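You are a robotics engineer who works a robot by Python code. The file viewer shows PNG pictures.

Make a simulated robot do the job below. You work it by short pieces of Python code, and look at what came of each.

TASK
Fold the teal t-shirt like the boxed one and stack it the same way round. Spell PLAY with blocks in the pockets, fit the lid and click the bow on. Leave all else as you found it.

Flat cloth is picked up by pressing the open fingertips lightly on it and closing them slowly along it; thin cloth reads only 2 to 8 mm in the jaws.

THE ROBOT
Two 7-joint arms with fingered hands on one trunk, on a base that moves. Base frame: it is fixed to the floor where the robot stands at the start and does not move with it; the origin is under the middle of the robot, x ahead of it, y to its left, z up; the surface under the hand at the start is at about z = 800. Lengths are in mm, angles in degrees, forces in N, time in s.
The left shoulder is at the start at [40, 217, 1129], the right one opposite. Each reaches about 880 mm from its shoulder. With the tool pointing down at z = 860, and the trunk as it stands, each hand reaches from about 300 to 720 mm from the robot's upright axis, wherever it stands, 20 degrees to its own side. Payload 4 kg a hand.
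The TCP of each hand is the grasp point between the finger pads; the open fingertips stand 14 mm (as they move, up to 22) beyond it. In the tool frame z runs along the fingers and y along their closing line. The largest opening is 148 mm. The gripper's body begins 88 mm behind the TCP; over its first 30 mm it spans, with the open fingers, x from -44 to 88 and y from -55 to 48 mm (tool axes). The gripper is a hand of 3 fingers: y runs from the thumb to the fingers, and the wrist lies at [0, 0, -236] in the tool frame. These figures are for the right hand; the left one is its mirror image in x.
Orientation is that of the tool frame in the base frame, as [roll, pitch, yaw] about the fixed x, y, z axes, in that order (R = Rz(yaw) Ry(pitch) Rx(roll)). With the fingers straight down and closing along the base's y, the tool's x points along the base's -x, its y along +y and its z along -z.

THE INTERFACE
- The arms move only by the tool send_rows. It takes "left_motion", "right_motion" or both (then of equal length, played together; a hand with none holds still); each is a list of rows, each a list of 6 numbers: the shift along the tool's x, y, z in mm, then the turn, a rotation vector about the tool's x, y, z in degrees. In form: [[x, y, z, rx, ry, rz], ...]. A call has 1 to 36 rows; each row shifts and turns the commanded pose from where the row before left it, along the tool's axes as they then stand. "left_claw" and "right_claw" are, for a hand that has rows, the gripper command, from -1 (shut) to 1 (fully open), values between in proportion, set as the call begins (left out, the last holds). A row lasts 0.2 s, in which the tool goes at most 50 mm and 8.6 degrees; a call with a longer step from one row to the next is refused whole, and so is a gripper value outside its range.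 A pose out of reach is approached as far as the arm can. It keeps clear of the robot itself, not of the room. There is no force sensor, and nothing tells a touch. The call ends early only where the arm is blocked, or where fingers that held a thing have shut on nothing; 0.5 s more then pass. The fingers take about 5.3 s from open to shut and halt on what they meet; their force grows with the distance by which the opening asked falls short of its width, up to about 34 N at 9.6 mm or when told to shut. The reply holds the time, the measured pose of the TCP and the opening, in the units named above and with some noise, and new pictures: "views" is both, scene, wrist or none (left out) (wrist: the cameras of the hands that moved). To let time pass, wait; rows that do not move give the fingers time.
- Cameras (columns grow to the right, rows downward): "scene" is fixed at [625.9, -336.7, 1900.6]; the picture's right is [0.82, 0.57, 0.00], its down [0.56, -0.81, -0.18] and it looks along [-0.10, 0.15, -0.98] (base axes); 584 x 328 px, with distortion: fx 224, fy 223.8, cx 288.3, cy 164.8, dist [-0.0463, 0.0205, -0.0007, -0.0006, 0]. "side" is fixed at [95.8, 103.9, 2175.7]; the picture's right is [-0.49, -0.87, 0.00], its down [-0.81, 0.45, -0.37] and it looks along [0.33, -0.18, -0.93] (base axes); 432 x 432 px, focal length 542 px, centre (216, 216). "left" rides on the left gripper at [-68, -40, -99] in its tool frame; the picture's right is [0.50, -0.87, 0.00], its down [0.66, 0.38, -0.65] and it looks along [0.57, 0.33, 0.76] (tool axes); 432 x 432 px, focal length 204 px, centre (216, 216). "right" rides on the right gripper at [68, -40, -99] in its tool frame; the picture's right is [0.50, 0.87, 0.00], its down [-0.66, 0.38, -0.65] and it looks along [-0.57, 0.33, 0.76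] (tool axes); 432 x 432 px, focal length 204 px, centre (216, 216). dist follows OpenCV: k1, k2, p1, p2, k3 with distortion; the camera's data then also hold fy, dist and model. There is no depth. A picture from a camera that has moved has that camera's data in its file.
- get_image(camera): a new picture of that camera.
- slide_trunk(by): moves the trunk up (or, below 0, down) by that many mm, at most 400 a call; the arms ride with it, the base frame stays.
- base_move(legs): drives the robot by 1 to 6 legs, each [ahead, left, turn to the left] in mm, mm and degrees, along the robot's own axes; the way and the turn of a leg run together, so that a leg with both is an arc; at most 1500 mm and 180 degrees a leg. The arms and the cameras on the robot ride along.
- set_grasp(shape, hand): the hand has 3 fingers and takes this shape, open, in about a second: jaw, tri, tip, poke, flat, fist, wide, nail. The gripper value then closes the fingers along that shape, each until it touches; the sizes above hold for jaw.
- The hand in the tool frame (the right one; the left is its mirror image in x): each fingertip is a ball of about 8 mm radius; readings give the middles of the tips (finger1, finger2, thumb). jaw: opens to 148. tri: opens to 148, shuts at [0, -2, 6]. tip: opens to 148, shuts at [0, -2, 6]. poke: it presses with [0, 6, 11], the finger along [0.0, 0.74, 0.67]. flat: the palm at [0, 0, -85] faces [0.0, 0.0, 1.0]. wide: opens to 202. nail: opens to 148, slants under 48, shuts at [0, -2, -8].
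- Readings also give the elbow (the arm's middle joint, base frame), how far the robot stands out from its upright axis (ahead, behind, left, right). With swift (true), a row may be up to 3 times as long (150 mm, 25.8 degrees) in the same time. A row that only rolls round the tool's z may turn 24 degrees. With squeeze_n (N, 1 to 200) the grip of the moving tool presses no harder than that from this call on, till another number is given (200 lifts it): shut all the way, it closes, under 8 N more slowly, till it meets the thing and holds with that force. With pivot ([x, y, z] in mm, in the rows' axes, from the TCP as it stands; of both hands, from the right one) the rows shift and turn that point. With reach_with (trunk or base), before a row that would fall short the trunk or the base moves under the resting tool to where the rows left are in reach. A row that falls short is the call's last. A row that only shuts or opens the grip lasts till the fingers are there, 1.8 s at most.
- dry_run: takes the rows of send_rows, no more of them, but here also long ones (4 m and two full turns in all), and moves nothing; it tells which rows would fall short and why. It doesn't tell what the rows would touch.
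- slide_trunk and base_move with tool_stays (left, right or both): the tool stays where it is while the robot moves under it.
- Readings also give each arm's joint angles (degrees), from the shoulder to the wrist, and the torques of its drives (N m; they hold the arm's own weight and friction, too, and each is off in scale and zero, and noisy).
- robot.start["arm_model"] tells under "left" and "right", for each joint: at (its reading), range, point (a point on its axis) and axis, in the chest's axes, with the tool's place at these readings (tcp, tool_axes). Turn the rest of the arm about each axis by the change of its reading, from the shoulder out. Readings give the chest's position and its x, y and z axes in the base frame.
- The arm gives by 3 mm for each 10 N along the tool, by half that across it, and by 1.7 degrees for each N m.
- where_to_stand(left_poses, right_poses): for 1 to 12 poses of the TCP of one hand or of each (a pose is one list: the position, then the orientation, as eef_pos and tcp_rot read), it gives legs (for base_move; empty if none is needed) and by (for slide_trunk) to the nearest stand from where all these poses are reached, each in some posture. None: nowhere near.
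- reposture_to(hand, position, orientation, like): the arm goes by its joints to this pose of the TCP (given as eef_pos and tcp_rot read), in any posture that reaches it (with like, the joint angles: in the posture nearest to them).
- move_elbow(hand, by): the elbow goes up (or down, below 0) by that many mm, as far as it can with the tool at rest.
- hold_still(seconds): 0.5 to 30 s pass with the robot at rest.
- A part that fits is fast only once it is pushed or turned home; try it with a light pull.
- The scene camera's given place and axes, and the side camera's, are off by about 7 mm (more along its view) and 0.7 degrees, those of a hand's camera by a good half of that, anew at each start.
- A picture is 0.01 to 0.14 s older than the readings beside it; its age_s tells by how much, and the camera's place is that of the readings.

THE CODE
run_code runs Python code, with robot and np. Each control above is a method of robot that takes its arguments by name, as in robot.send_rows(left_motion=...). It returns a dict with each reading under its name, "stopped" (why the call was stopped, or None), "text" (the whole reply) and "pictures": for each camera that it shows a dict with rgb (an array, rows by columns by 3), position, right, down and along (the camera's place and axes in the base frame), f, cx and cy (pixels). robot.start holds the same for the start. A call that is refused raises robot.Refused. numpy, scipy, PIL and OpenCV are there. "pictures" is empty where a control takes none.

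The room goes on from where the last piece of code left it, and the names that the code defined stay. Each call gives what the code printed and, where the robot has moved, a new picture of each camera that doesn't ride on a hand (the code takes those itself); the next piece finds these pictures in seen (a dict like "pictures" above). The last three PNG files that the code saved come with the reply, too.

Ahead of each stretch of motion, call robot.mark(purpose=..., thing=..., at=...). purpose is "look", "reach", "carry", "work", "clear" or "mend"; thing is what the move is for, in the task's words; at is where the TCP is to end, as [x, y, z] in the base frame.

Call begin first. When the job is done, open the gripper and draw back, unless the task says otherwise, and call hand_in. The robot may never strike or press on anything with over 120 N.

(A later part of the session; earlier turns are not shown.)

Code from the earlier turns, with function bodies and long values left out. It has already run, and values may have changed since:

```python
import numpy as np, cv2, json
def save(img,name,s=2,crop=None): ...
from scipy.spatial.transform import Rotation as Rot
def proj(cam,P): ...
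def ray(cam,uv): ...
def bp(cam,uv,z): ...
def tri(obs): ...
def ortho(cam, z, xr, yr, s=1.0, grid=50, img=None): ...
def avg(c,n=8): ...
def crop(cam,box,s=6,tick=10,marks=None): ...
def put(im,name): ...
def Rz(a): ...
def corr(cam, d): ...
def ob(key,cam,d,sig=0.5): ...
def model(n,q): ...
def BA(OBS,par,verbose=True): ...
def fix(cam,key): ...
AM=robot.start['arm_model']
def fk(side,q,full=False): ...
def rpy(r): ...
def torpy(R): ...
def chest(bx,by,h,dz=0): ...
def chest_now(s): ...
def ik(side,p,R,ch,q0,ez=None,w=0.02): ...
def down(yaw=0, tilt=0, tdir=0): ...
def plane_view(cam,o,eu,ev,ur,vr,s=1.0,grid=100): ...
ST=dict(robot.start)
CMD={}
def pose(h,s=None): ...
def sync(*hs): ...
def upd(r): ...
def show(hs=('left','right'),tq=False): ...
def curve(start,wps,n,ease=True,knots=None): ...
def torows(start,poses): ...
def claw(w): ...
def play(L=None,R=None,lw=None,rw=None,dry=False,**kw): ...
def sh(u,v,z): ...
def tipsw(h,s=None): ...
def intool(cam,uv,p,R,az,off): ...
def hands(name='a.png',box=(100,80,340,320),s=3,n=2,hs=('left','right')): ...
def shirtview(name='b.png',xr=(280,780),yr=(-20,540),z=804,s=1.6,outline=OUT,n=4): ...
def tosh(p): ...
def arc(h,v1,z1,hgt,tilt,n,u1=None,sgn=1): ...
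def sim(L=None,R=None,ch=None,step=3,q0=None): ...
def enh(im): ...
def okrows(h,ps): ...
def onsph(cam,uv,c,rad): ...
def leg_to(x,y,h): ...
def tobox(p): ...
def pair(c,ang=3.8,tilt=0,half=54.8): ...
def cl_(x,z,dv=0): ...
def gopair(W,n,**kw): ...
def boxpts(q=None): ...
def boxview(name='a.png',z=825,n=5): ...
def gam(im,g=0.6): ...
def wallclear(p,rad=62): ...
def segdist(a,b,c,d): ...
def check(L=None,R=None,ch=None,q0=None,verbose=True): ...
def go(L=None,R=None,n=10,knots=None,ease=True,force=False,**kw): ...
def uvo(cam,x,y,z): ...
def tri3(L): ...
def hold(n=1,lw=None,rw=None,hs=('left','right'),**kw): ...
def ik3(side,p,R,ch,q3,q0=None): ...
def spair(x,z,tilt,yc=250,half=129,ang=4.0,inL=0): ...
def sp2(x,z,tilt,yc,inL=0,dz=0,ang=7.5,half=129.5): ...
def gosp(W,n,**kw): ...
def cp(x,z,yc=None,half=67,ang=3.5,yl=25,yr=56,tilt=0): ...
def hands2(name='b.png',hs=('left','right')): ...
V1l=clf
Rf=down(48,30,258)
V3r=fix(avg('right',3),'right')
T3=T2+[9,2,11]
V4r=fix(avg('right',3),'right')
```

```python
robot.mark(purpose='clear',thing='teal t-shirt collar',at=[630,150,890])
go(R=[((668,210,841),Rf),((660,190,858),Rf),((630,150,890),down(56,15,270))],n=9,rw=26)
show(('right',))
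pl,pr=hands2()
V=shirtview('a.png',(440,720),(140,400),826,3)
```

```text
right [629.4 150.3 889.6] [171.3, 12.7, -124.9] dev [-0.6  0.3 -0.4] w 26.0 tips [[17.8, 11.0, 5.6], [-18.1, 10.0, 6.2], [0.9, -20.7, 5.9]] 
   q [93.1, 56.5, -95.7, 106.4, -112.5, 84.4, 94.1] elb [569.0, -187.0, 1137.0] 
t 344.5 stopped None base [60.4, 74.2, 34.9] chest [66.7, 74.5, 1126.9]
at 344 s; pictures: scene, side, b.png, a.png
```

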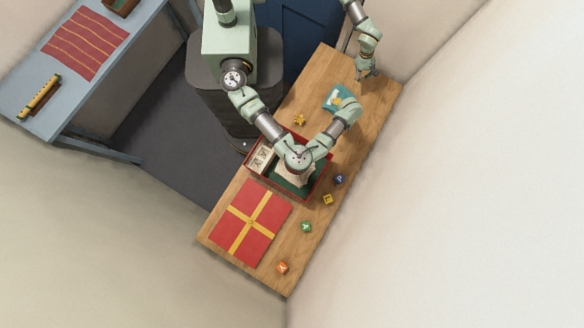

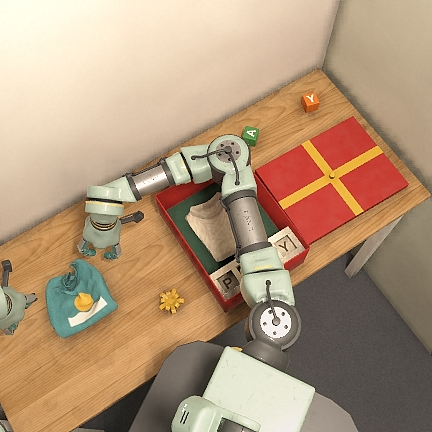

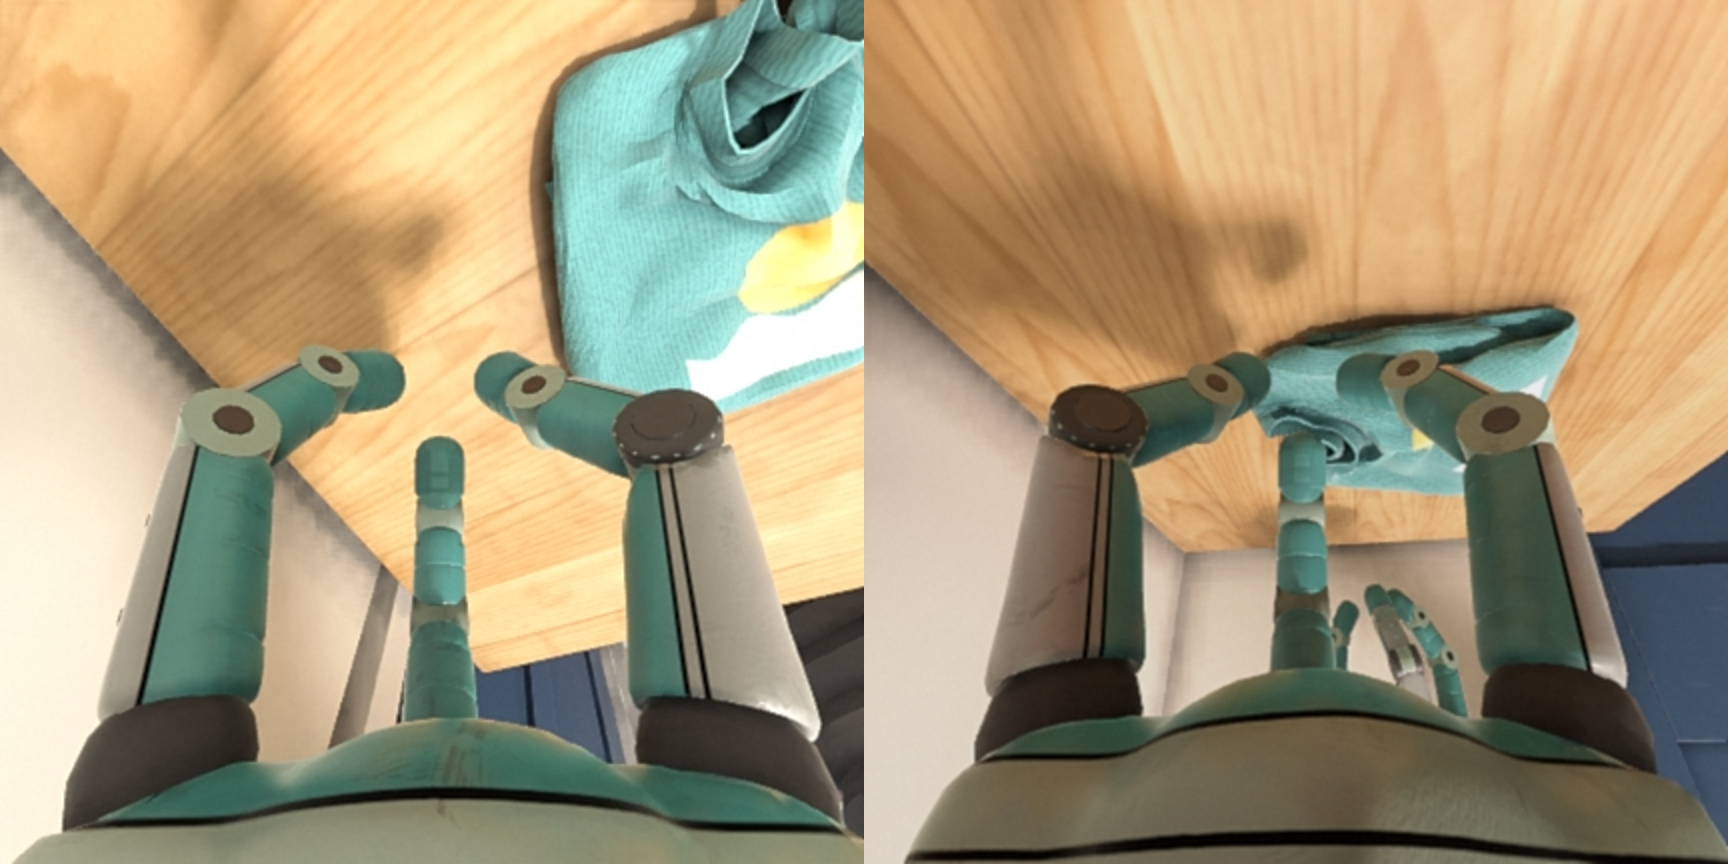

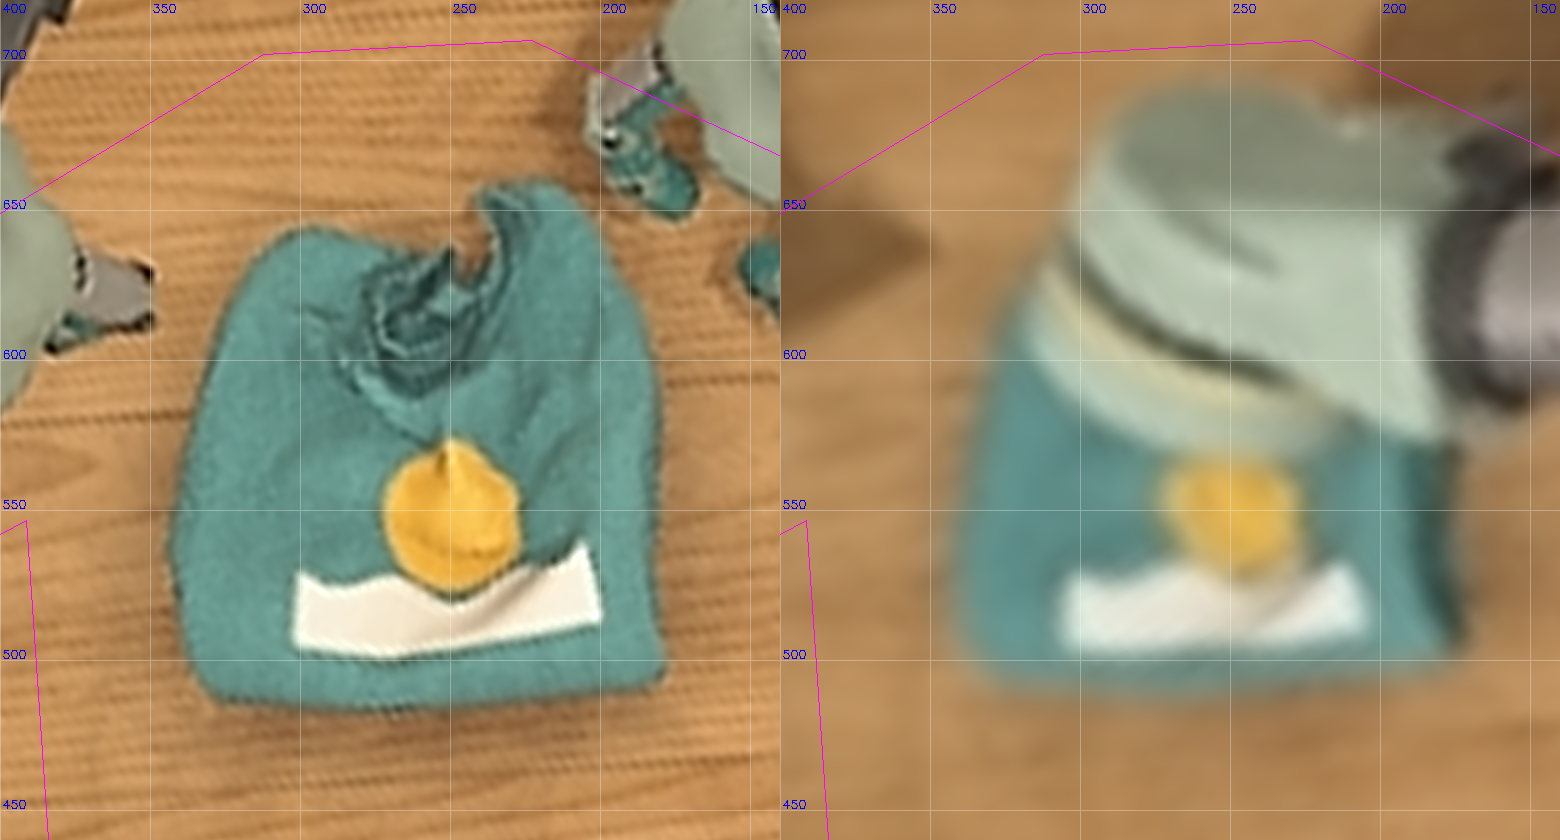

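```python
def pair(c,half,tl,ang=3.5,tx=0):
    c=np.array(c,float); n=Rz(ang)@[0,1,0]
    Rx_=Rot.from_rotvec(-n*np.radians(tx)).as_matrix()
    return (c+half*n,Rx_@down(ang,tl,90+ang)),(c-half*n,Rx_@down(60+ang,tl,270+ang))
W=[pair((603,255,818),74,10),pair((500,250,1000),70,5),pair((500,240,1110),70,3),pair((500,40,1110),70,3),pair(cl_(495,1110),70,3),pair(cl_(490,960),70,2),pair(cl_(603,850),70,0)]
for st in [(75,40,0),(75,0,0),(70,30,8),(70,0,10),(66,0,18),(75,-30,8),(75,-154,0)]:
    ch=chest(*st); print('stand',st)
    for w in W:
        out=[]; P={}
        for h,ps,q3 in(('left',w[0],-100),('right',w[1],-95)):
            q,e,pts=ik3(h,ps[0],ps[1],ch,q3); lo,hi=np.array(AM[h]['range']).T; m=np.minimum(q-lo,hi-q)
            out.append('%s e%.0f m%.0f(j%d) elb%s wall%.0f'%(h[0],e,m.min(),m.argmin()+1,np.round(pts[3]).astype(int).tolist(),wallclear(pts[3]))); P[h]=[(pts[1],pts[3]),(pts[3],pts[5]),(pts[5],ps[0])]
        aa=min(segdist(*a,*b) for a in P['left'] for b in P['right'])
        print('  ',np.round((w[0][0]+w[1][0])/2).astype(int),*out,'aa%.0f'%aa)
```

```text
stand (75, 40, 0)
   [603 255 818] l e0 m47(j3) elb[369, 521, 1110] wall-58 r e0 m16(j2) elb[471, -99, 1086] wall306 aa148
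   [ 500  250 1000] l e0 m29(j4) elb[316, 553, 1208] wall-13 r e0 m18(j2) elb[458, -115, 1244] wall320 aa140
   [ 500  240 1110] l e0 m38(j4) elb[318, 526, 1273] wall-15 r e0 m17(j2) elb[421, -107, 1319] wall356 aa140
   [ 500   40 1110] l e0 m42(j4) elb[394, 382, 1330] wall82 r e0 m44(j4) elb[407, -302, 1312] wall349 aa140
   [ 495 -164 1110] l e0 m16(j2) elb[406, 185, 1339] wall280 r e0 m35(j6) elb[324, -446, 1261] wall209 aa140
   [ 490 -164  960] l e0 m17(j2) elb[459, 189, 1237] wall279 r e0 m26(j4) elb[331, -468, 1179] wall187 aa140
   [ 603 -157  850] l e0 m12(j2) elb[468, 157, 1123] wall294 r e0 m41(j5) elb[398, -409, 1117] wall242 aa140
stand (75, 0, 0)
   [603 255 818] l e0 m47(j3) elb[354, 495, 1111] wall-30 r e0 m8(j2) elb[457, -91, 1085] wall319 aa148
   [ 500  250 1000] l e0 m31(j4) elb[293, 530, 1199] wall10 r e0 m12(j2) elb[449, -114, 1240] wall328 aa140
   [ 500  240 1110] l e0 m35(j6) elb[301, 504, 1260] wall5 r e0 m10(j2) elb[412, -104, 1312] wall364 aa140
   [ 500   40 1110] l e0 m40(j4) elb[383, 377, 1321] wall87 r e0 m42(j2) elb[416, -306, 1318] wall344 aa140
   [ 495 -164 1110] l e0 m23(j2) elb[410, 186, 1344] wall279 r e0 m38(j4) elb[343, -465, 1273] wall189 aa140
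   [ 490 -164  960] l e0 m23(j2) elb[463, 189, 1239] wall280 r e0 m25(j4) elb[357, -485, 1186] wall168 aa140
   [ 603 -157  850] l e0 m19(j2) elb[477, 162, 1127] wall284 r e0 m41(j5) elb[415, -427, 1117] wall223 aa140
stand (70, 30, 8)
   [603 255 818] l e0 m47(j3) elb[353, 494, 1108] wall-29 r e0 m25(j2) elb[498, -113, 1087] wall279 aa148
   [ 500  250 1000] l e0 m37(j4) elb[294, 534, 1219] wall8 r e0 m26(j2) elb[484, -119, 1241] wall294 aa140
   [ 500  240 1110] l e0 m44(j6) elb[292, 505, 1286] wall14 r e0 m25(j2) elb[448, -114, 1316] wall329 aa140
   [ 500   40 1110] l e0 m40(j2) elb[360, 367, 1334] wall96 r e0 m39(j4) elb[434, -309, 1304] wall339 aa140
   [ 495 -164 1110] l e0 m9(j2) elb[371, 171, 1336] wall292 r e0 m30(j6) elb[347, -457, 1245] wall197 aa140
   [ 490 -164  960] l e0 m9(j2) elb[423, 183, 1237] wall283 r e0 m21(j4) elb[347, -478, 1170] wall176 aa140
   [ 603 -157  850] l e0 m0(j2) elb[425, 130, 1117] wall336 r e0 m41(j5) elb[412, -424, 1118] wall226 aa140
stand (70, 0, 10)
   [603 255 818] l e0 m47(j3) elb[341, 469, 1107] wall-1 r e0 m23(j2) elb[499, -113, 1087] wall278 aa148
   [ 500  250 1000] l e0 m41(j4) elb[275, 513, 1217] wall29 r e0 m24(j2) elb[486, -119, 1238] wall292 aa140
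   [ 500  240 1110] l e0 m42(j6) elb[276, 484, 1282] wall36 r e0 m22(j2) elb[451, -114, 1312] wall326 aa140
   [ 500   40 1110] l e0 m41(j2) elb[346, 358, 1330] wall106 r e0 m40(j4) elb[449, -313, 1308] wall335 aa140
   [ 495 -164 1110] l e0 m11(j2) elb[367, 169, 1340] wall294 r e0 m32(j4) elb[367, -472, 1250] wall180 aa140
   [ 490 -164  960] l e0 m12(j2) elb[419, 182, 1239] wall284 r e0 m18(j4) elb[372, -492, 1173] wall160 aa140
   [ 603 -157  850] l e0 m3(j2) elb[427, 131, 1120] wall336 r e0 m41(j5) elb[429, -439, 1118] wall210 aa140
stand (66, 0, 18)
   [603 255 818] l e0 m46(j2) elb[330, 437, 1103] wall32 r e0 m35(j2) elb[529, -124, 1089] wall249 aa148
   [ 500  250 1000] l e0 m47(j3) elb[261, 493, 1225] wall47 r e0 m33(j2) elb[514, -120, 1236] wall264 aa140
   [ 500  240 1110] l e0 m45(j6) elb[258, 461, 1292] wall62 r e0 m32(j2) elb[481, -118, 1310] wall297 aa140
   [ 500   40 1110] l e0 m32(j2) elb[318, 338, 1332] wall131 r e0 m34(j4) elb[473, -315, 1296] wall316 aa140
   [ 495 -164 1110] l e0 m2(j2) elb[333, 149, 1333] wall315 r e0 m23(j6) elb[387, -472, 1227] wall179 aa140
   [ 490 -164  960] l e0 m3(j2) elb[384, 171, 1237] wall293 r e0 m14(j4) elb[379, -493, 1159] wall158 aa140
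   [ 603 -157  850] l e26 m0(j2) elb[397, 157, 1099] wall308 r e0 m38(j4) elb[437, -445, 1120] wall203 aa140
stand (75, -30, 8)
   [603 255 818] l e0 m47(j3) elb[337, 456, 1108] wall13 r e0 m15(j2) elb[484, -106, 1086] wall293 aa148
   [ 500  250 1000] l e0 m40(j4) elb[266, 499, 1208] wall40 r e0 m16(j2) elb[474, -118, 1237] wall304 aa140
   [ 500  240 1110] l e0 m38(j6) elb[271, 472, 1271] wall45 r e0 m14(j2) elb[438, -111, 1308] wall339 aa140
   [ 500   40 1110] l e0 m45(j1) elb[346, 358, 1323] wall106 r e0 m44(j4) elb[451, -315, 1315] wall333 aa140
   [ 495 -164 1110] l e0 m19(j2) elb[379, 175, 1346] wall289 r e0 m32(j4) elb[379, -485, 1266] wall167 aa140
   [ 490 -164  960] l e0 m19(j2) elb[433, 185, 1242] wall282 r e0 m18(j4) elb[394, -502, 1182] wall149 aa140
   [ 603 -157  850] l e0 m13(j2) elb[448, 145, 1125] wall314 r e0 m40(j5) elb[443, -451, 1117] wall198 aa140
stand (75, -154, 0)
   [603 255 818] l e0 m47(j3) elb[323, 364, 1110] wall104 r e75 m0(j2) elb[434, -200, 1067] wall349 aa148
   [ 500  250 1000] l e0 m40(j6) elb[231, 408, 1173] wall116 r e62 m0(j2) elb[429, -199, 1210] wall353 aa140
   [ 500  240 1110] l e0 m15(j6) elb[252, 389, 1224] wall114 r e68 m0(j2) elb[398, -199, 1287] wall384 aa140
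   [ 500   40 1110] l e0 m38(j4) elb[321, 329, 1275] wall139 r e0 m18(j2) elb[422, -308, 1320] wall342 aa140
   [ 495 -164 1110] l e0 m42(j4) elb[395, 181, 1334] wall284 r e0 m43(j4) elb[403, -505, 1312] wall145 aa140
   [ 490 -164  960] l e0 m29(j4) elb[444, 188, 1230] wall279 r e0 m30(j4) elb[442, -516, 1207] wall132 aa140
   [ 603 -157  850] l e0 m42(j2) elb[470, 157, 1131] wall292 r e0 m41(j5) elb[468, -467, 1115] wall179 aa140
at 344 s; pictures: none, as the robot has not moved
```

```python
leg=leg_to(73,-38,9); print(leg)
robot.mark(purpose='reach',thing='folded teal t-shirt',at=[603,183,818])
r=upd(robot.base_move(legs=[leg],tool_stays='both')); print(r['stopped'], r['text'][:300])
sync(); show()
pl,pr=hands2()
```

```text
[-30.512556078162742, -109.708206943635, -25.9]
stopped in leg 1: the robot was blocked; the commanded pose is now the measured one t: 346.7
left_eef_pos: [584.9, 387.9, 905.5]
left_tcp_rot: [179.4, 11.8, 180.0]
left_grip_width: 25.9
left_shape: jaw
left_fingertips: [[-17.4, 10.4, 6.1], [18.7, 10.3, 6.7], [0.2, -20.8, 6.1]]
left_joint angles: [105.4, 2.9, -117.6, 67.9, -90.8, 72.6, -84.7]
left_joint torques: [18.86, 1.46, 3.24, 
left [584.9 387.9 905.5] [179.4, 11.8, 180.0] dev [0. 0. 0.] w 25.9 tips [[-17.4, 10.4, 6.1], [18.7, 10.3, 6.7], [0.2, -20.8, 6.1]] 
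   q [105.4, 2.9, -117.6, 67.9, -90.8, 72.6, -84.7] elb [274.0, 464.0, 1211.0] 
right [629.7 150.2 889.6] [171.3, 12.6, -124.9] dev [0. 0. 0.] w 26.0 tips [[17.8, 11.0, 5.6], [-18.1, 10.0, 6.2], [0.9, -20.7, 5.9]] 
   q [92.9, 54.4, -95.5, 105.2, -112.4, 84.5, 94.1] elb [570.0, -186.0, 1137.0] 
t 346.7 stopped stopped in leg 1: the robot was blocked; the commanded pose is now the measured one base [62.0, 67.6, 33.9] chest [67.7, 70.0, 1126.9]
at 347 s; pictures: scene, side, b.png
```

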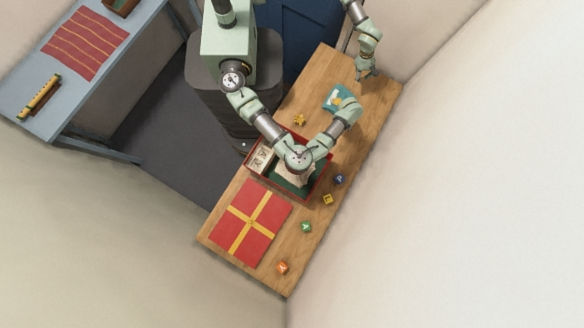

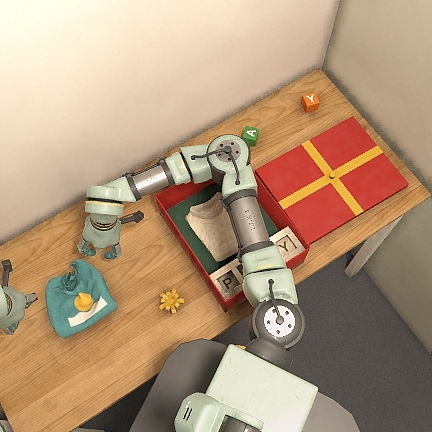

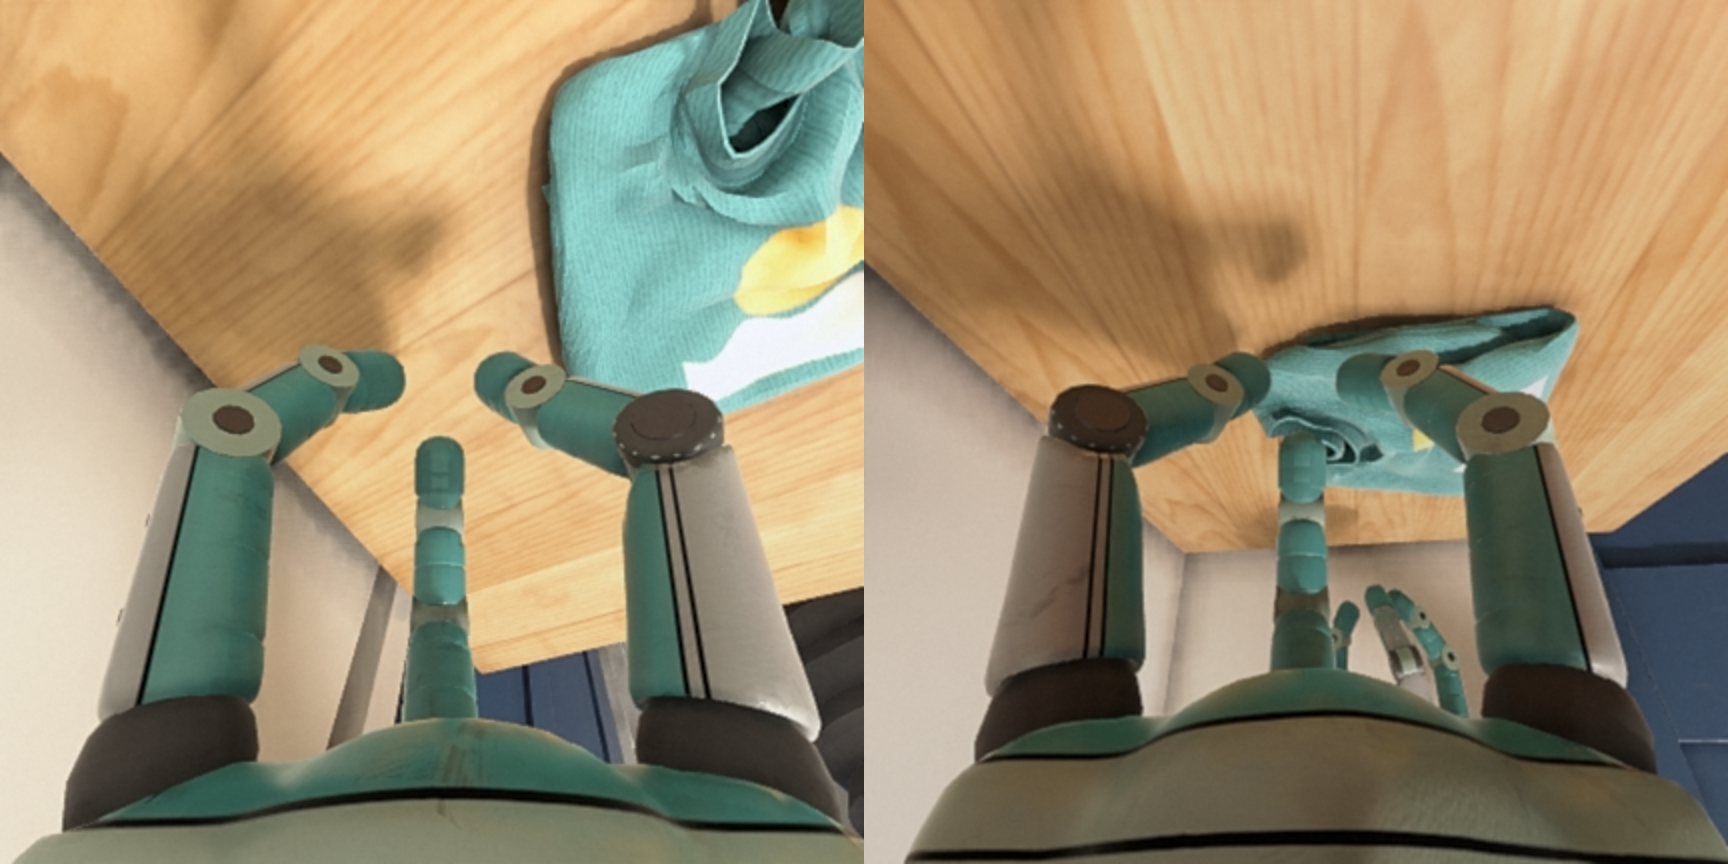

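```python
print(r['text'])
V={k:fix(avg(k,4),k) for k in ['side','scene']}
put(np.hstack([gam(crop(V['scene'],(150,0,350,190),5,10)),gam(crop(V['side'],(130,242,330,432),5,10))]),'a.png')
put(np.hstack([gam(ortho(V['scene'],801,(-300,600),(-400,650),0.9,grid=100)),gam(ortho(V['scene'],330,(-300,600),(-400,650),0.9,grid=100))]),'b.png')
```

```text
t: 346.7
left_eef_pos: [584.9, 387.9, 905.5]
left_tcp_rot: [179.4, 11.8, 180.0]
left_grip_width: 25.9
left_shape: jaw
left_fingertips: [[-17.4, 10.4, 6.1], [18.7, 10.3, 6.7], [0.2, -20.8, 6.1]]
left_joint angles: [105.4, 2.9, -117.6, 67.9, -90.8, 72.6, -84.7]
left_joint torques: [18.86, 1.46, 3.24, -2.42, 0.1, -0.38, -0.24]
left_elbow: [274.0, 464.0, 1211.0]
right_eef_pos: [629.7, 150.2, 889.6]
right_tcp_rot: [171.3, 12.6, -124.9]
right_grip_width: 26.0
right_shape: jaw
right_fingertips: [[17.8, 11.0, 5.6], [-18.1, 10.0, 6.2], [0.9, -20.7, 5.9]]
right_joint angles: [92.9, 54.4, -95.5, 105.2, -112.4, 84.5, 94.1]
right_joint torques: [14.47, -0.8, 6.98, 0.26, 0.14, -0.17, 0.05]
right_elbow: [570.0, -186.0, 1137.0]
trunk travel left (down, up): [-298.0, 208.0]
robot x, y, heading: [62.0, 67.6, 33.9]
stands out: [670.0, 280.0, 280.0, 570.0]
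chest position: [67.7, 70.0, 1126.9]
chest axes: [[0.8277, 0.5611, -0.0043], [-0.5611, 0.8277, 0.0015], [0.0044, 0.0011, 1.0]]
stopped in leg 1: the robot was blocked; the commanded pose is now the measured one
at 347 s; pictures: a.png, b.png
```

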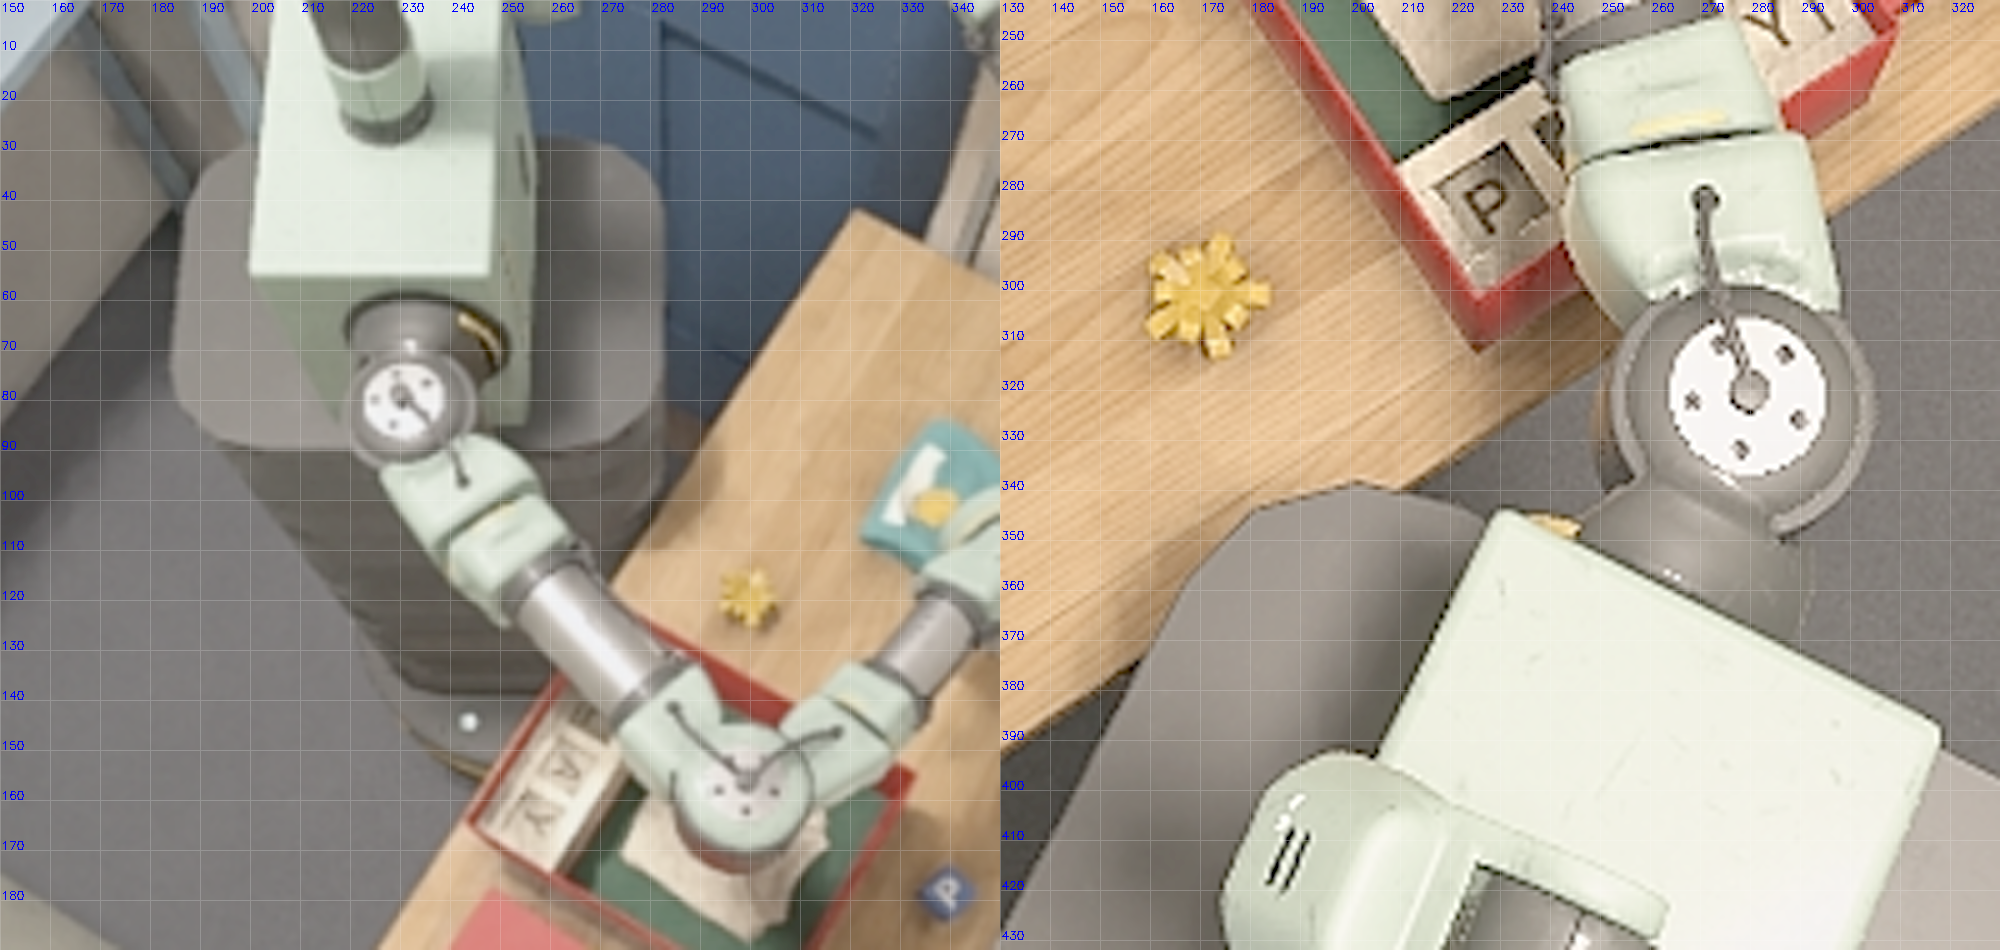

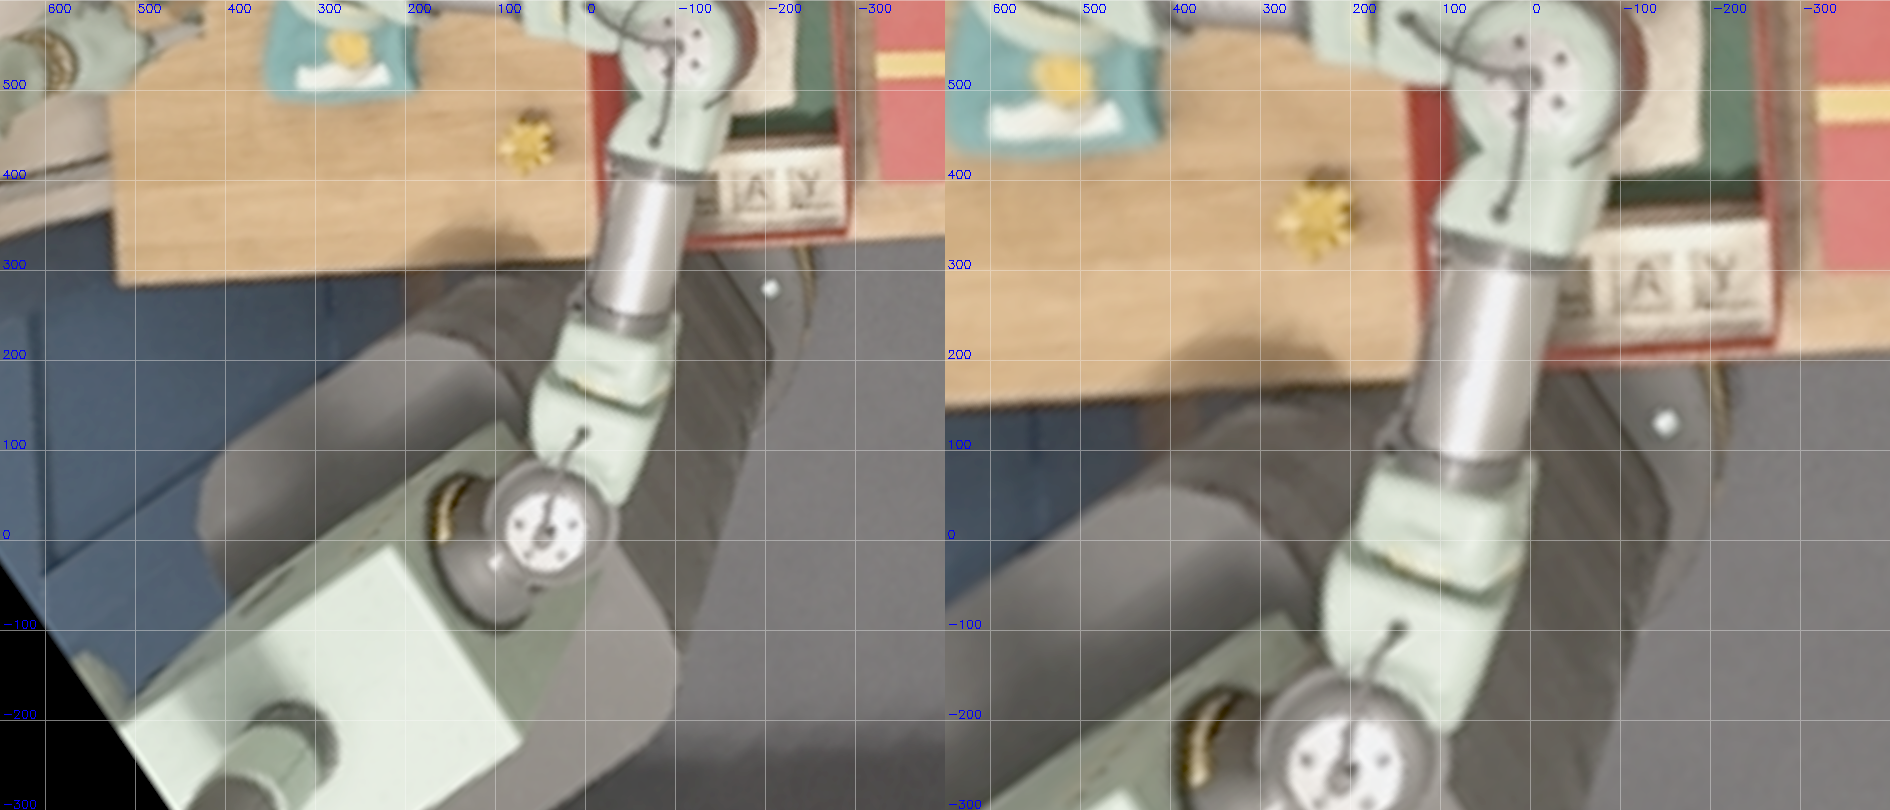

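```python
bx,by,bh=ST['robot x, y, heading']
def torob(p): return np.round(Rz(-bh)@(np.array(p)-[bx,by,0]),0)
for z in (880,920,960,1000):
    print(z,'side',[torob(bp(V['side'],uv,z))[:2].tolist() for uv in [(135,420),(167,359),(181,344),(201,338.5),(226,346),(329,398)]])
    print(z,'scene',[torob(bp(V['scene'],uv,z))[:2].tolist() for uv in [(282,45),(282,72),(278,83),(266,89),(198,89),(187,82),(184,72),(187,45)]])
```

```text
880 side [[240.0, 61.0], [241.0, -88.0], [228.0, -133.0], [192.0, -165.0], [131.0, -176.0], [-128.0, -177.0]]
880 scene [[218.0, 164.0], [220.0, 8.0], [201.0, -53.0], [142.0, -86.0], [-196.0, -87.0], [-254.0, -49.0], [-275.0, 6.0], [-275.0, 162.0]]
920 side [[235.0, 60.0], [235.0, -85.0], [222.0, -128.0], [187.0, -160.0], [129.0, -170.0], [-123.0, -172.0]]
920 scene [[219.0, 132.0], [221.0, -18.0], [202.0, -76.0], [146.0, -108.0], [-178.0, -109.0], [-235.0, -73.0], [-254.0, -19.0], [-254.0, 130.0]]
960 side [[229.0, 58.0], [229.0, -81.0], [217.0, -124.0], [183.0, -154.0], [126.0, -165.0], [-117.0, -166.0]]
960 scene [[220.0, 100.0], [222.0, -43.0], [204.0, -100.0], [150.0, -130.0], [-161.0, -131.0], [-215.0, -96.0], [-234.0, -45.0], [-234.0, 98.0]]
1000 side [[223.0, 57.0], [223.0, -78.0], [211.0, -119.0], [179.0, -149.0], [124.0, -159.0], [-111.0, -160.0]]
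1000 scene [[221.0, 68.0], [223.0, -69.0], [206.0, -123.0], [154.0, -152.0], [-144.0, -153.0], [-195.0, -120.0], [-214.0, -71.0], [-213.0, 66.0]]
at 347 s; pictures: none, as the robot has not moved
```

```python
COL=np.array([(222,73),(222,-73),(208,-121),(172,-150),(125,-158),(208,121),(172,150)],float)
def colgap(x,y,h):
    P=(Rz(h)[:2,:2]@COL.T).T+[x,y]
    return ((318-0.0594*P[:,1])-P[:,0]).min()*0.998-9
def legs_to(wps):
    bx,by,bh=ST['robot x, y, heading']; out=[]; g=1e9; gs=[]
    for x,y,h in wps:
        th=h-bh; d=Rz(-(bh+th/2))@[x-bx,y-by,0]; k=np.sinc(np.radians(th/2)/np.pi); leg=[float(d[0]/k),float(d[1]/k),float(th)]
        px,py,ph=bx,by,bh
        for i in range(20):
            v=Rz(ph+th/40)@[leg[0]/20,leg[1]/20,0]; px+=v[0]; py+=v[1]; ph+=th/20; gs.append(colgap(px,py,ph))
        out.append(leg); bx,by,bh=x,y,h
    return out,np.round(gs,0)
print(colgap(62,67.6,33.9),colgap(60.4,74.2,34.9))
for w in ([(70,-38,9)],[(50,25,22),(70,-38,9)],[(48,40,26),(70,-38,8)]):
    print(legs_to(w))
for st in [(48,40,26),(50,25,22),(70,-38,8)]:
    ch=chest(*st)
    for h in('left','right'):
        q,e,pts=ik(h,*CMD[h],ch,np.array(ST[h+'_joint angles'])); print(st,h,np.round(q),round(e,1),np.round(pts[3]),round(wallclear(pts[3])))
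```

```text
1.907565592167563 3.172667904352233
([[-31.417531736412524, -102.01222824301469, -24.9]], array([ 1., -0., -1., -1., -2., -2., -1., -1., -0.,  1.,  2.,  3.,  3.,
        4.,  5.,  6.,  7.,  9., 11., 13.]))
([[-30.62194960220212, -32.06419572017529, -11.899999999999999], [2.441825752993456, -66.19538477949328, -13.0]], array([ 2.,  3.,  4.,  4.,  5.,  6.,  7.,  7.,  8.,  9., 10., 11., 12.,
       13., 15., 16., 17., 19., 20., 21., 21., 20., 20., 19., 18., 17.,
       17., 16., 15., 15., 14., 14., 13., 13., 13., 13., 13., 13., 13.,
       13.]))
([[-25.930130954775056, -16.938332184242874, -7.899999999999999], [-1.7735728705307963, -81.35810775766055, -18.0]], array([ 3.,  3.,  4.,  5.,  6.,  6.,  7.,  8.,  9., 10., 11., 12., 12.,
       13., 14., 15., 16., 17., 19., 20., 19., 18., 17., 17., 16., 16.,
       16., 15., 14., 13., 13., 13., 12., 12., 12., 12., 12., 13., 13.,
       14.]))
(48, 40, 26) left [ 105.   14. -120.   70.  -91.   72.  -85.] 0.0 [ 279.  461. 1211.] 45
(48, 40, 26) right [  91.   37.  -95.   89. -110.   84.   87.] 0.0 [ 543. -177. 1136.] 238
(50, 25, 22) left [ 107.   21. -122.   75.  -92.   71.  -84.] 0.0 [ 282.  466. 1217.] 40
(50, 25, 22) right [  91.   29.  -95.   83. -109.   85.   85.] 0.0 [ 534. -174. 1135.] 247
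(70, -38, 8) left [ 115.   48. -130.   90.  -98.   70.  -82.] 0.0 [ 285.  471. 1222.] 34
(70, -38, 8) right [  90.   -2.  -94.   58. -107.   87.   75.] 0.0 [ 495. -156. 1130.] 285
at 347 s; pictures: none, as the robot has not moved
```

```python
legs,g=legs_to([(50,25,22),(70,-38,9)])
robot.mark(purpose='reach',thing='folded teal t-shirt',at=[603,183,818])
r=upd(robot.base_move(legs=legs,tool_stays='both')); print(r['stopped'])
sync(); show()
pl,pr=hands2()
```

```text
None
left [583.2 390.4 904.5] [179.6, 11.9, 180.0] dev [0. 0. 0.] w 25.9 tips [[-17.4, 10.4, 6.1], [18.7, 10.3, 6.7], [0.2, -20.8, 6.1]] 
   q [115.5, 47.9, -129.5, 91.3, -98.6, 70.3, -81.0] elb [278.0, 474.0, 1224.0] 
right [629.5 153.  889.3] [171.4, 12.3, -124.8] dev [0. 0. 0.] w 26.0 tips [[17.8, 11.0, 5.6], [-18.1, 10.0, 6.2], [0.9, -20.7, 5.9]] 
   q [91.1, 0.4, -93.9, 61.2, -107.2, 86.7, 77.2] elb [500.0, -160.0, 1133.0] 
t 351.3 stopped None base [68.6, -41.9, 8.8] chest [75.1, -33.5, 1127.4]
at 351 s; pictures: scene, side, b.png
```

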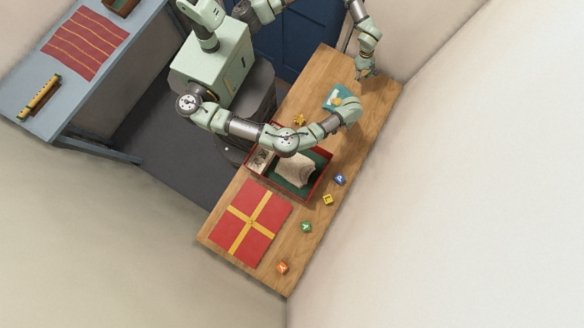

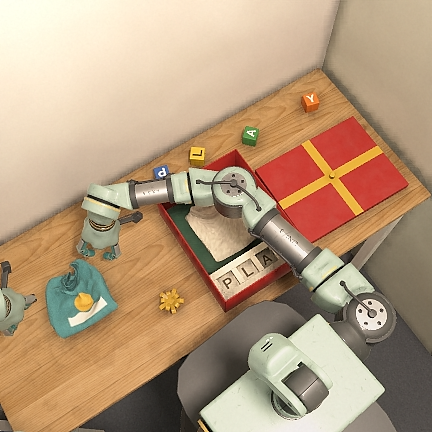

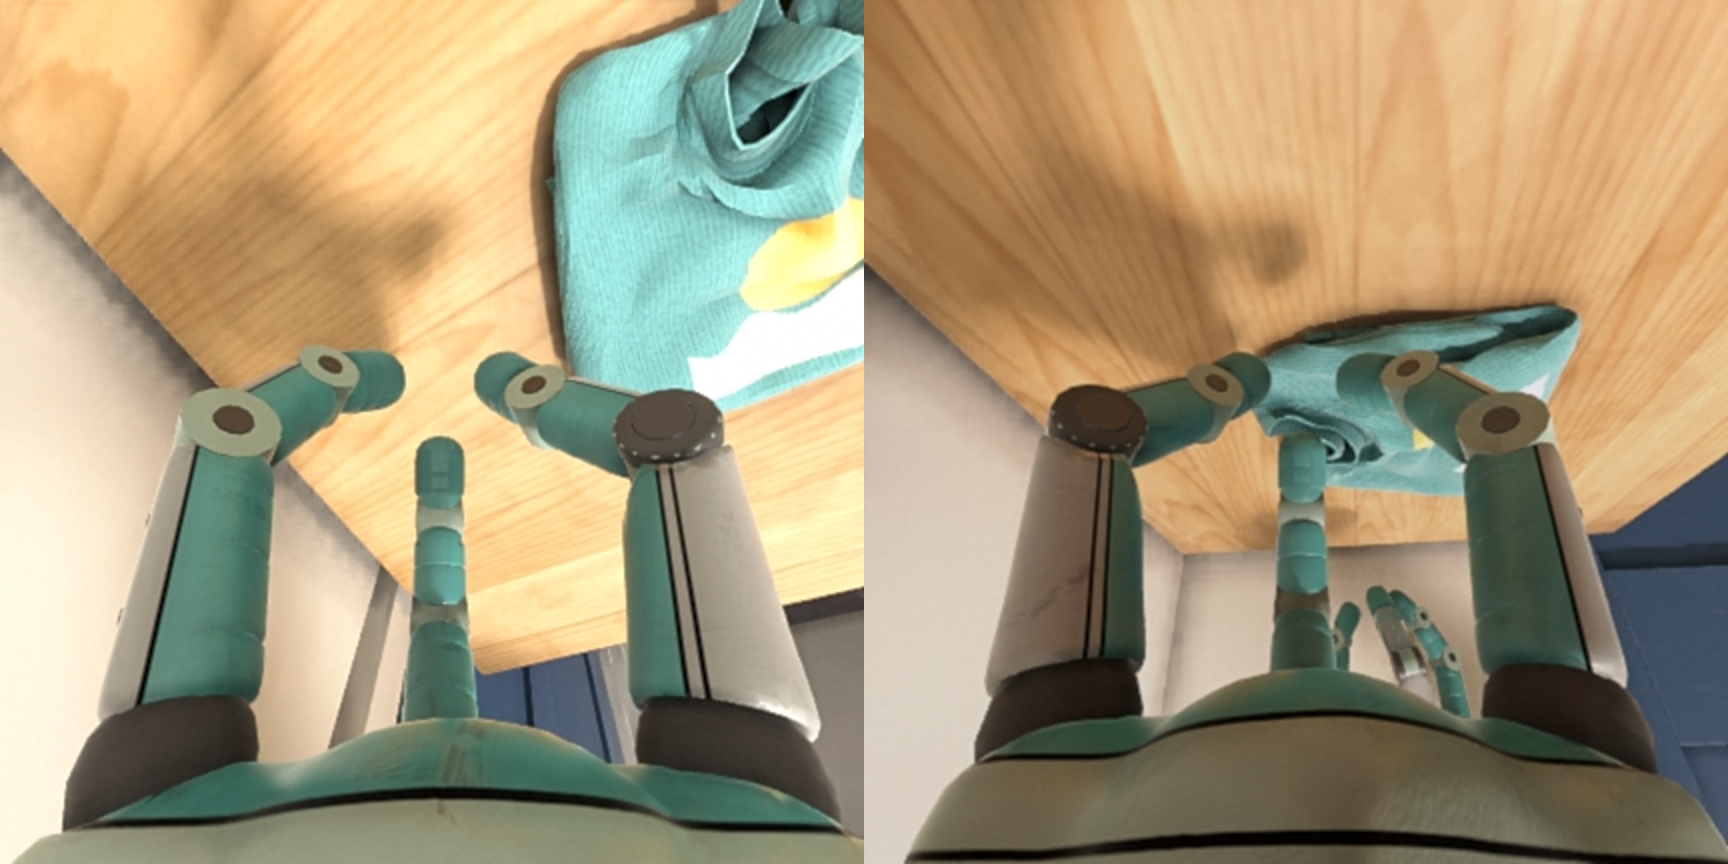

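```python
print('right hem corner',bp(V3r,(162,158),804),bp(V3r,(250,143),804),bp(V3r,(330,127),804))
cl=fix(avg('left',3),'left'); print('left hem corner',bp(cl,(273.5,90.5),804), tri([(cl,(273.5,90.5)),(V1l,(273.5,90.5))]))
W=[pair((603,256,852),82,10),pair((603,256,818),74,10),pair((590,255,880),70,8),pair((520,250,990),70,5),pair((500,240,1100),70,3),pair((500,40,1110),70,3),pair(cl_(495,1100),70,3),pair(cl_(490,960),70,2),pair(cl_(603,850),70,0)]
a=curve(CMD['left'],[w[0] for w in W],36); b=curve(CMD['right'],[w[1] for w in W],36)
check(a,b); play(a,b,dry=True)
put(gam(ortho(cl,804,(560,680),(280,400),7,grid=10)),'b.png')
```

```text
right hem corner [626.92730836 192.52426045 804.        ] [563.81957141 188.80177798 804.        ] [517.68386015 184.01968142 804.        ]
left hem corner [622.40698798 326.67163001 804.        ] (array([619.52686817, 317.79608426, 726.18160607]), [0.4, 0.4])
check: wall 24 arm-arm 140 err 0.0 elbow z 1095 joint margin 7 {'left': ([101, -16, -123, 59, -83, 79, -53], [432, 117, 1180]), 'right': ([95, 48, -106, 100, -116, 92, 59], [446, -446, 1146])}
DRY every row is in reach
left fingertips at the last pose, as now bent (base frame): [[617.0, -77.0, 844.0], [580.0, -80.0, 844.0], [601.0, -110.0, 844.0]]
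right fingertips at the last pose, as now bent (base frame): [[589.0, -240.0, 843.0], [606.0, -208.0, 843.0], [626.0, -238.0, 843.0]]
at 351 s; pictures: scene, side, b.png
```

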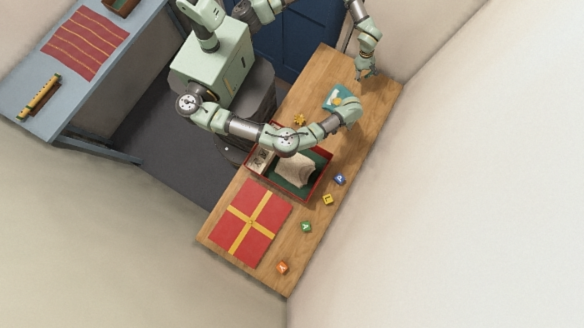

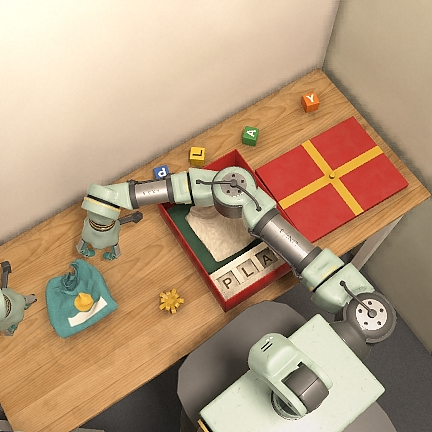

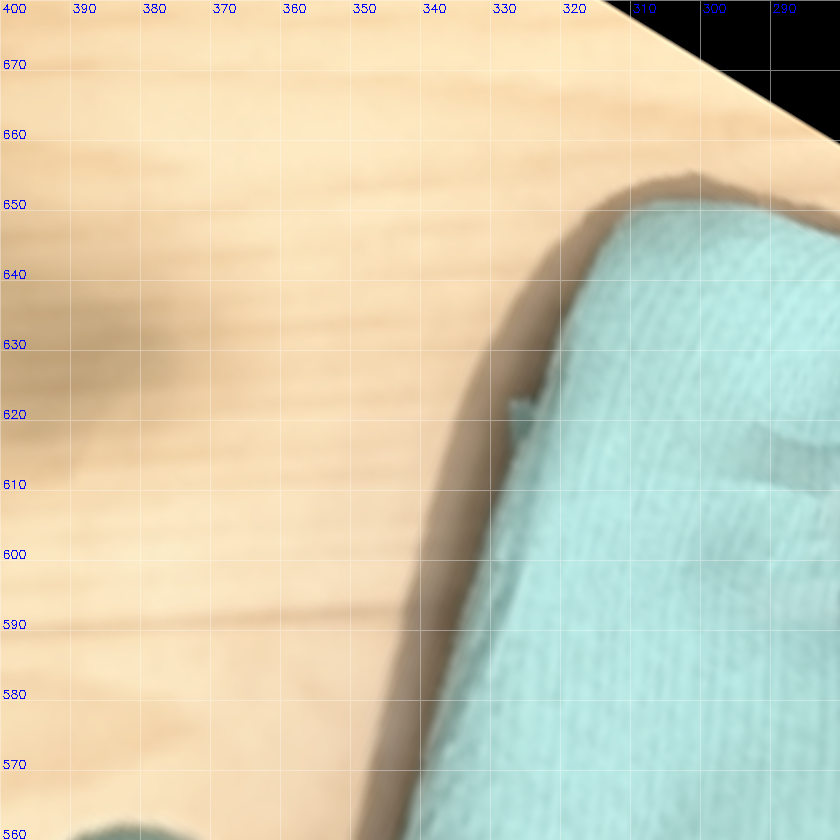

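```python
Lp,Rp=pair((604,258,854),76,10)
robot.mark(purpose='reach',thing='folded teal t-shirt',at=Rp[0].tolist())
go(L=[Lp],R=[Rp],n=7,lw=30,rw=30)
show()
Hl=fix(avg('left',3),'left'); Hr=fix(avg('right',3),'right')
put(np.hstack([gam(crop(Hl,(130,70,330,270),4,20)),gam(crop(Hr,(130,70,330,270),4,20))]),'a.png')
put(np.hstack([gam(ortho(Hl,805,(550,670),(280,390),7,grid=10)),gam(ortho(Hr,805,(550,670),(130,240),7,grid=10))]),'b.png')
```

```text
left [599.9 331.5 855.2] [-169.9, 0.1, -176.4] dev [ 0.5 -2.4  1.2] w 29.0 tips [[-20.8, 10.8, 5.9], [20.4, 11.2, 6.8], [-0.1, -23.2, 6.7]] 
   q [102.3, 39.3, -121.2, 74.9, -86.4, 78.2, -90.9] elb [334.0, 439.0, 1177.0] 
right [609.1 179.3 854.6] [175.1, 8.5, -117.1] dev [ 0.5 -2.8  0.6] w 30.0 tips [[19.9, 12.6, 5.7], [-20.3, 11.2, 5.7], [0.7, -24.0, 6.5]] 
   q [89.5, -7.2, -97.9, 54.6, -108.0, 88.1, 70.7] elb [485.0, -114.0, 1121.0] 
t 354.0 stopped None base [68.6, -41.8, 8.8] chest [75.3, -33.6, 1127.2]
at 354 s; pictures: scene, side, a.png, b.png
```

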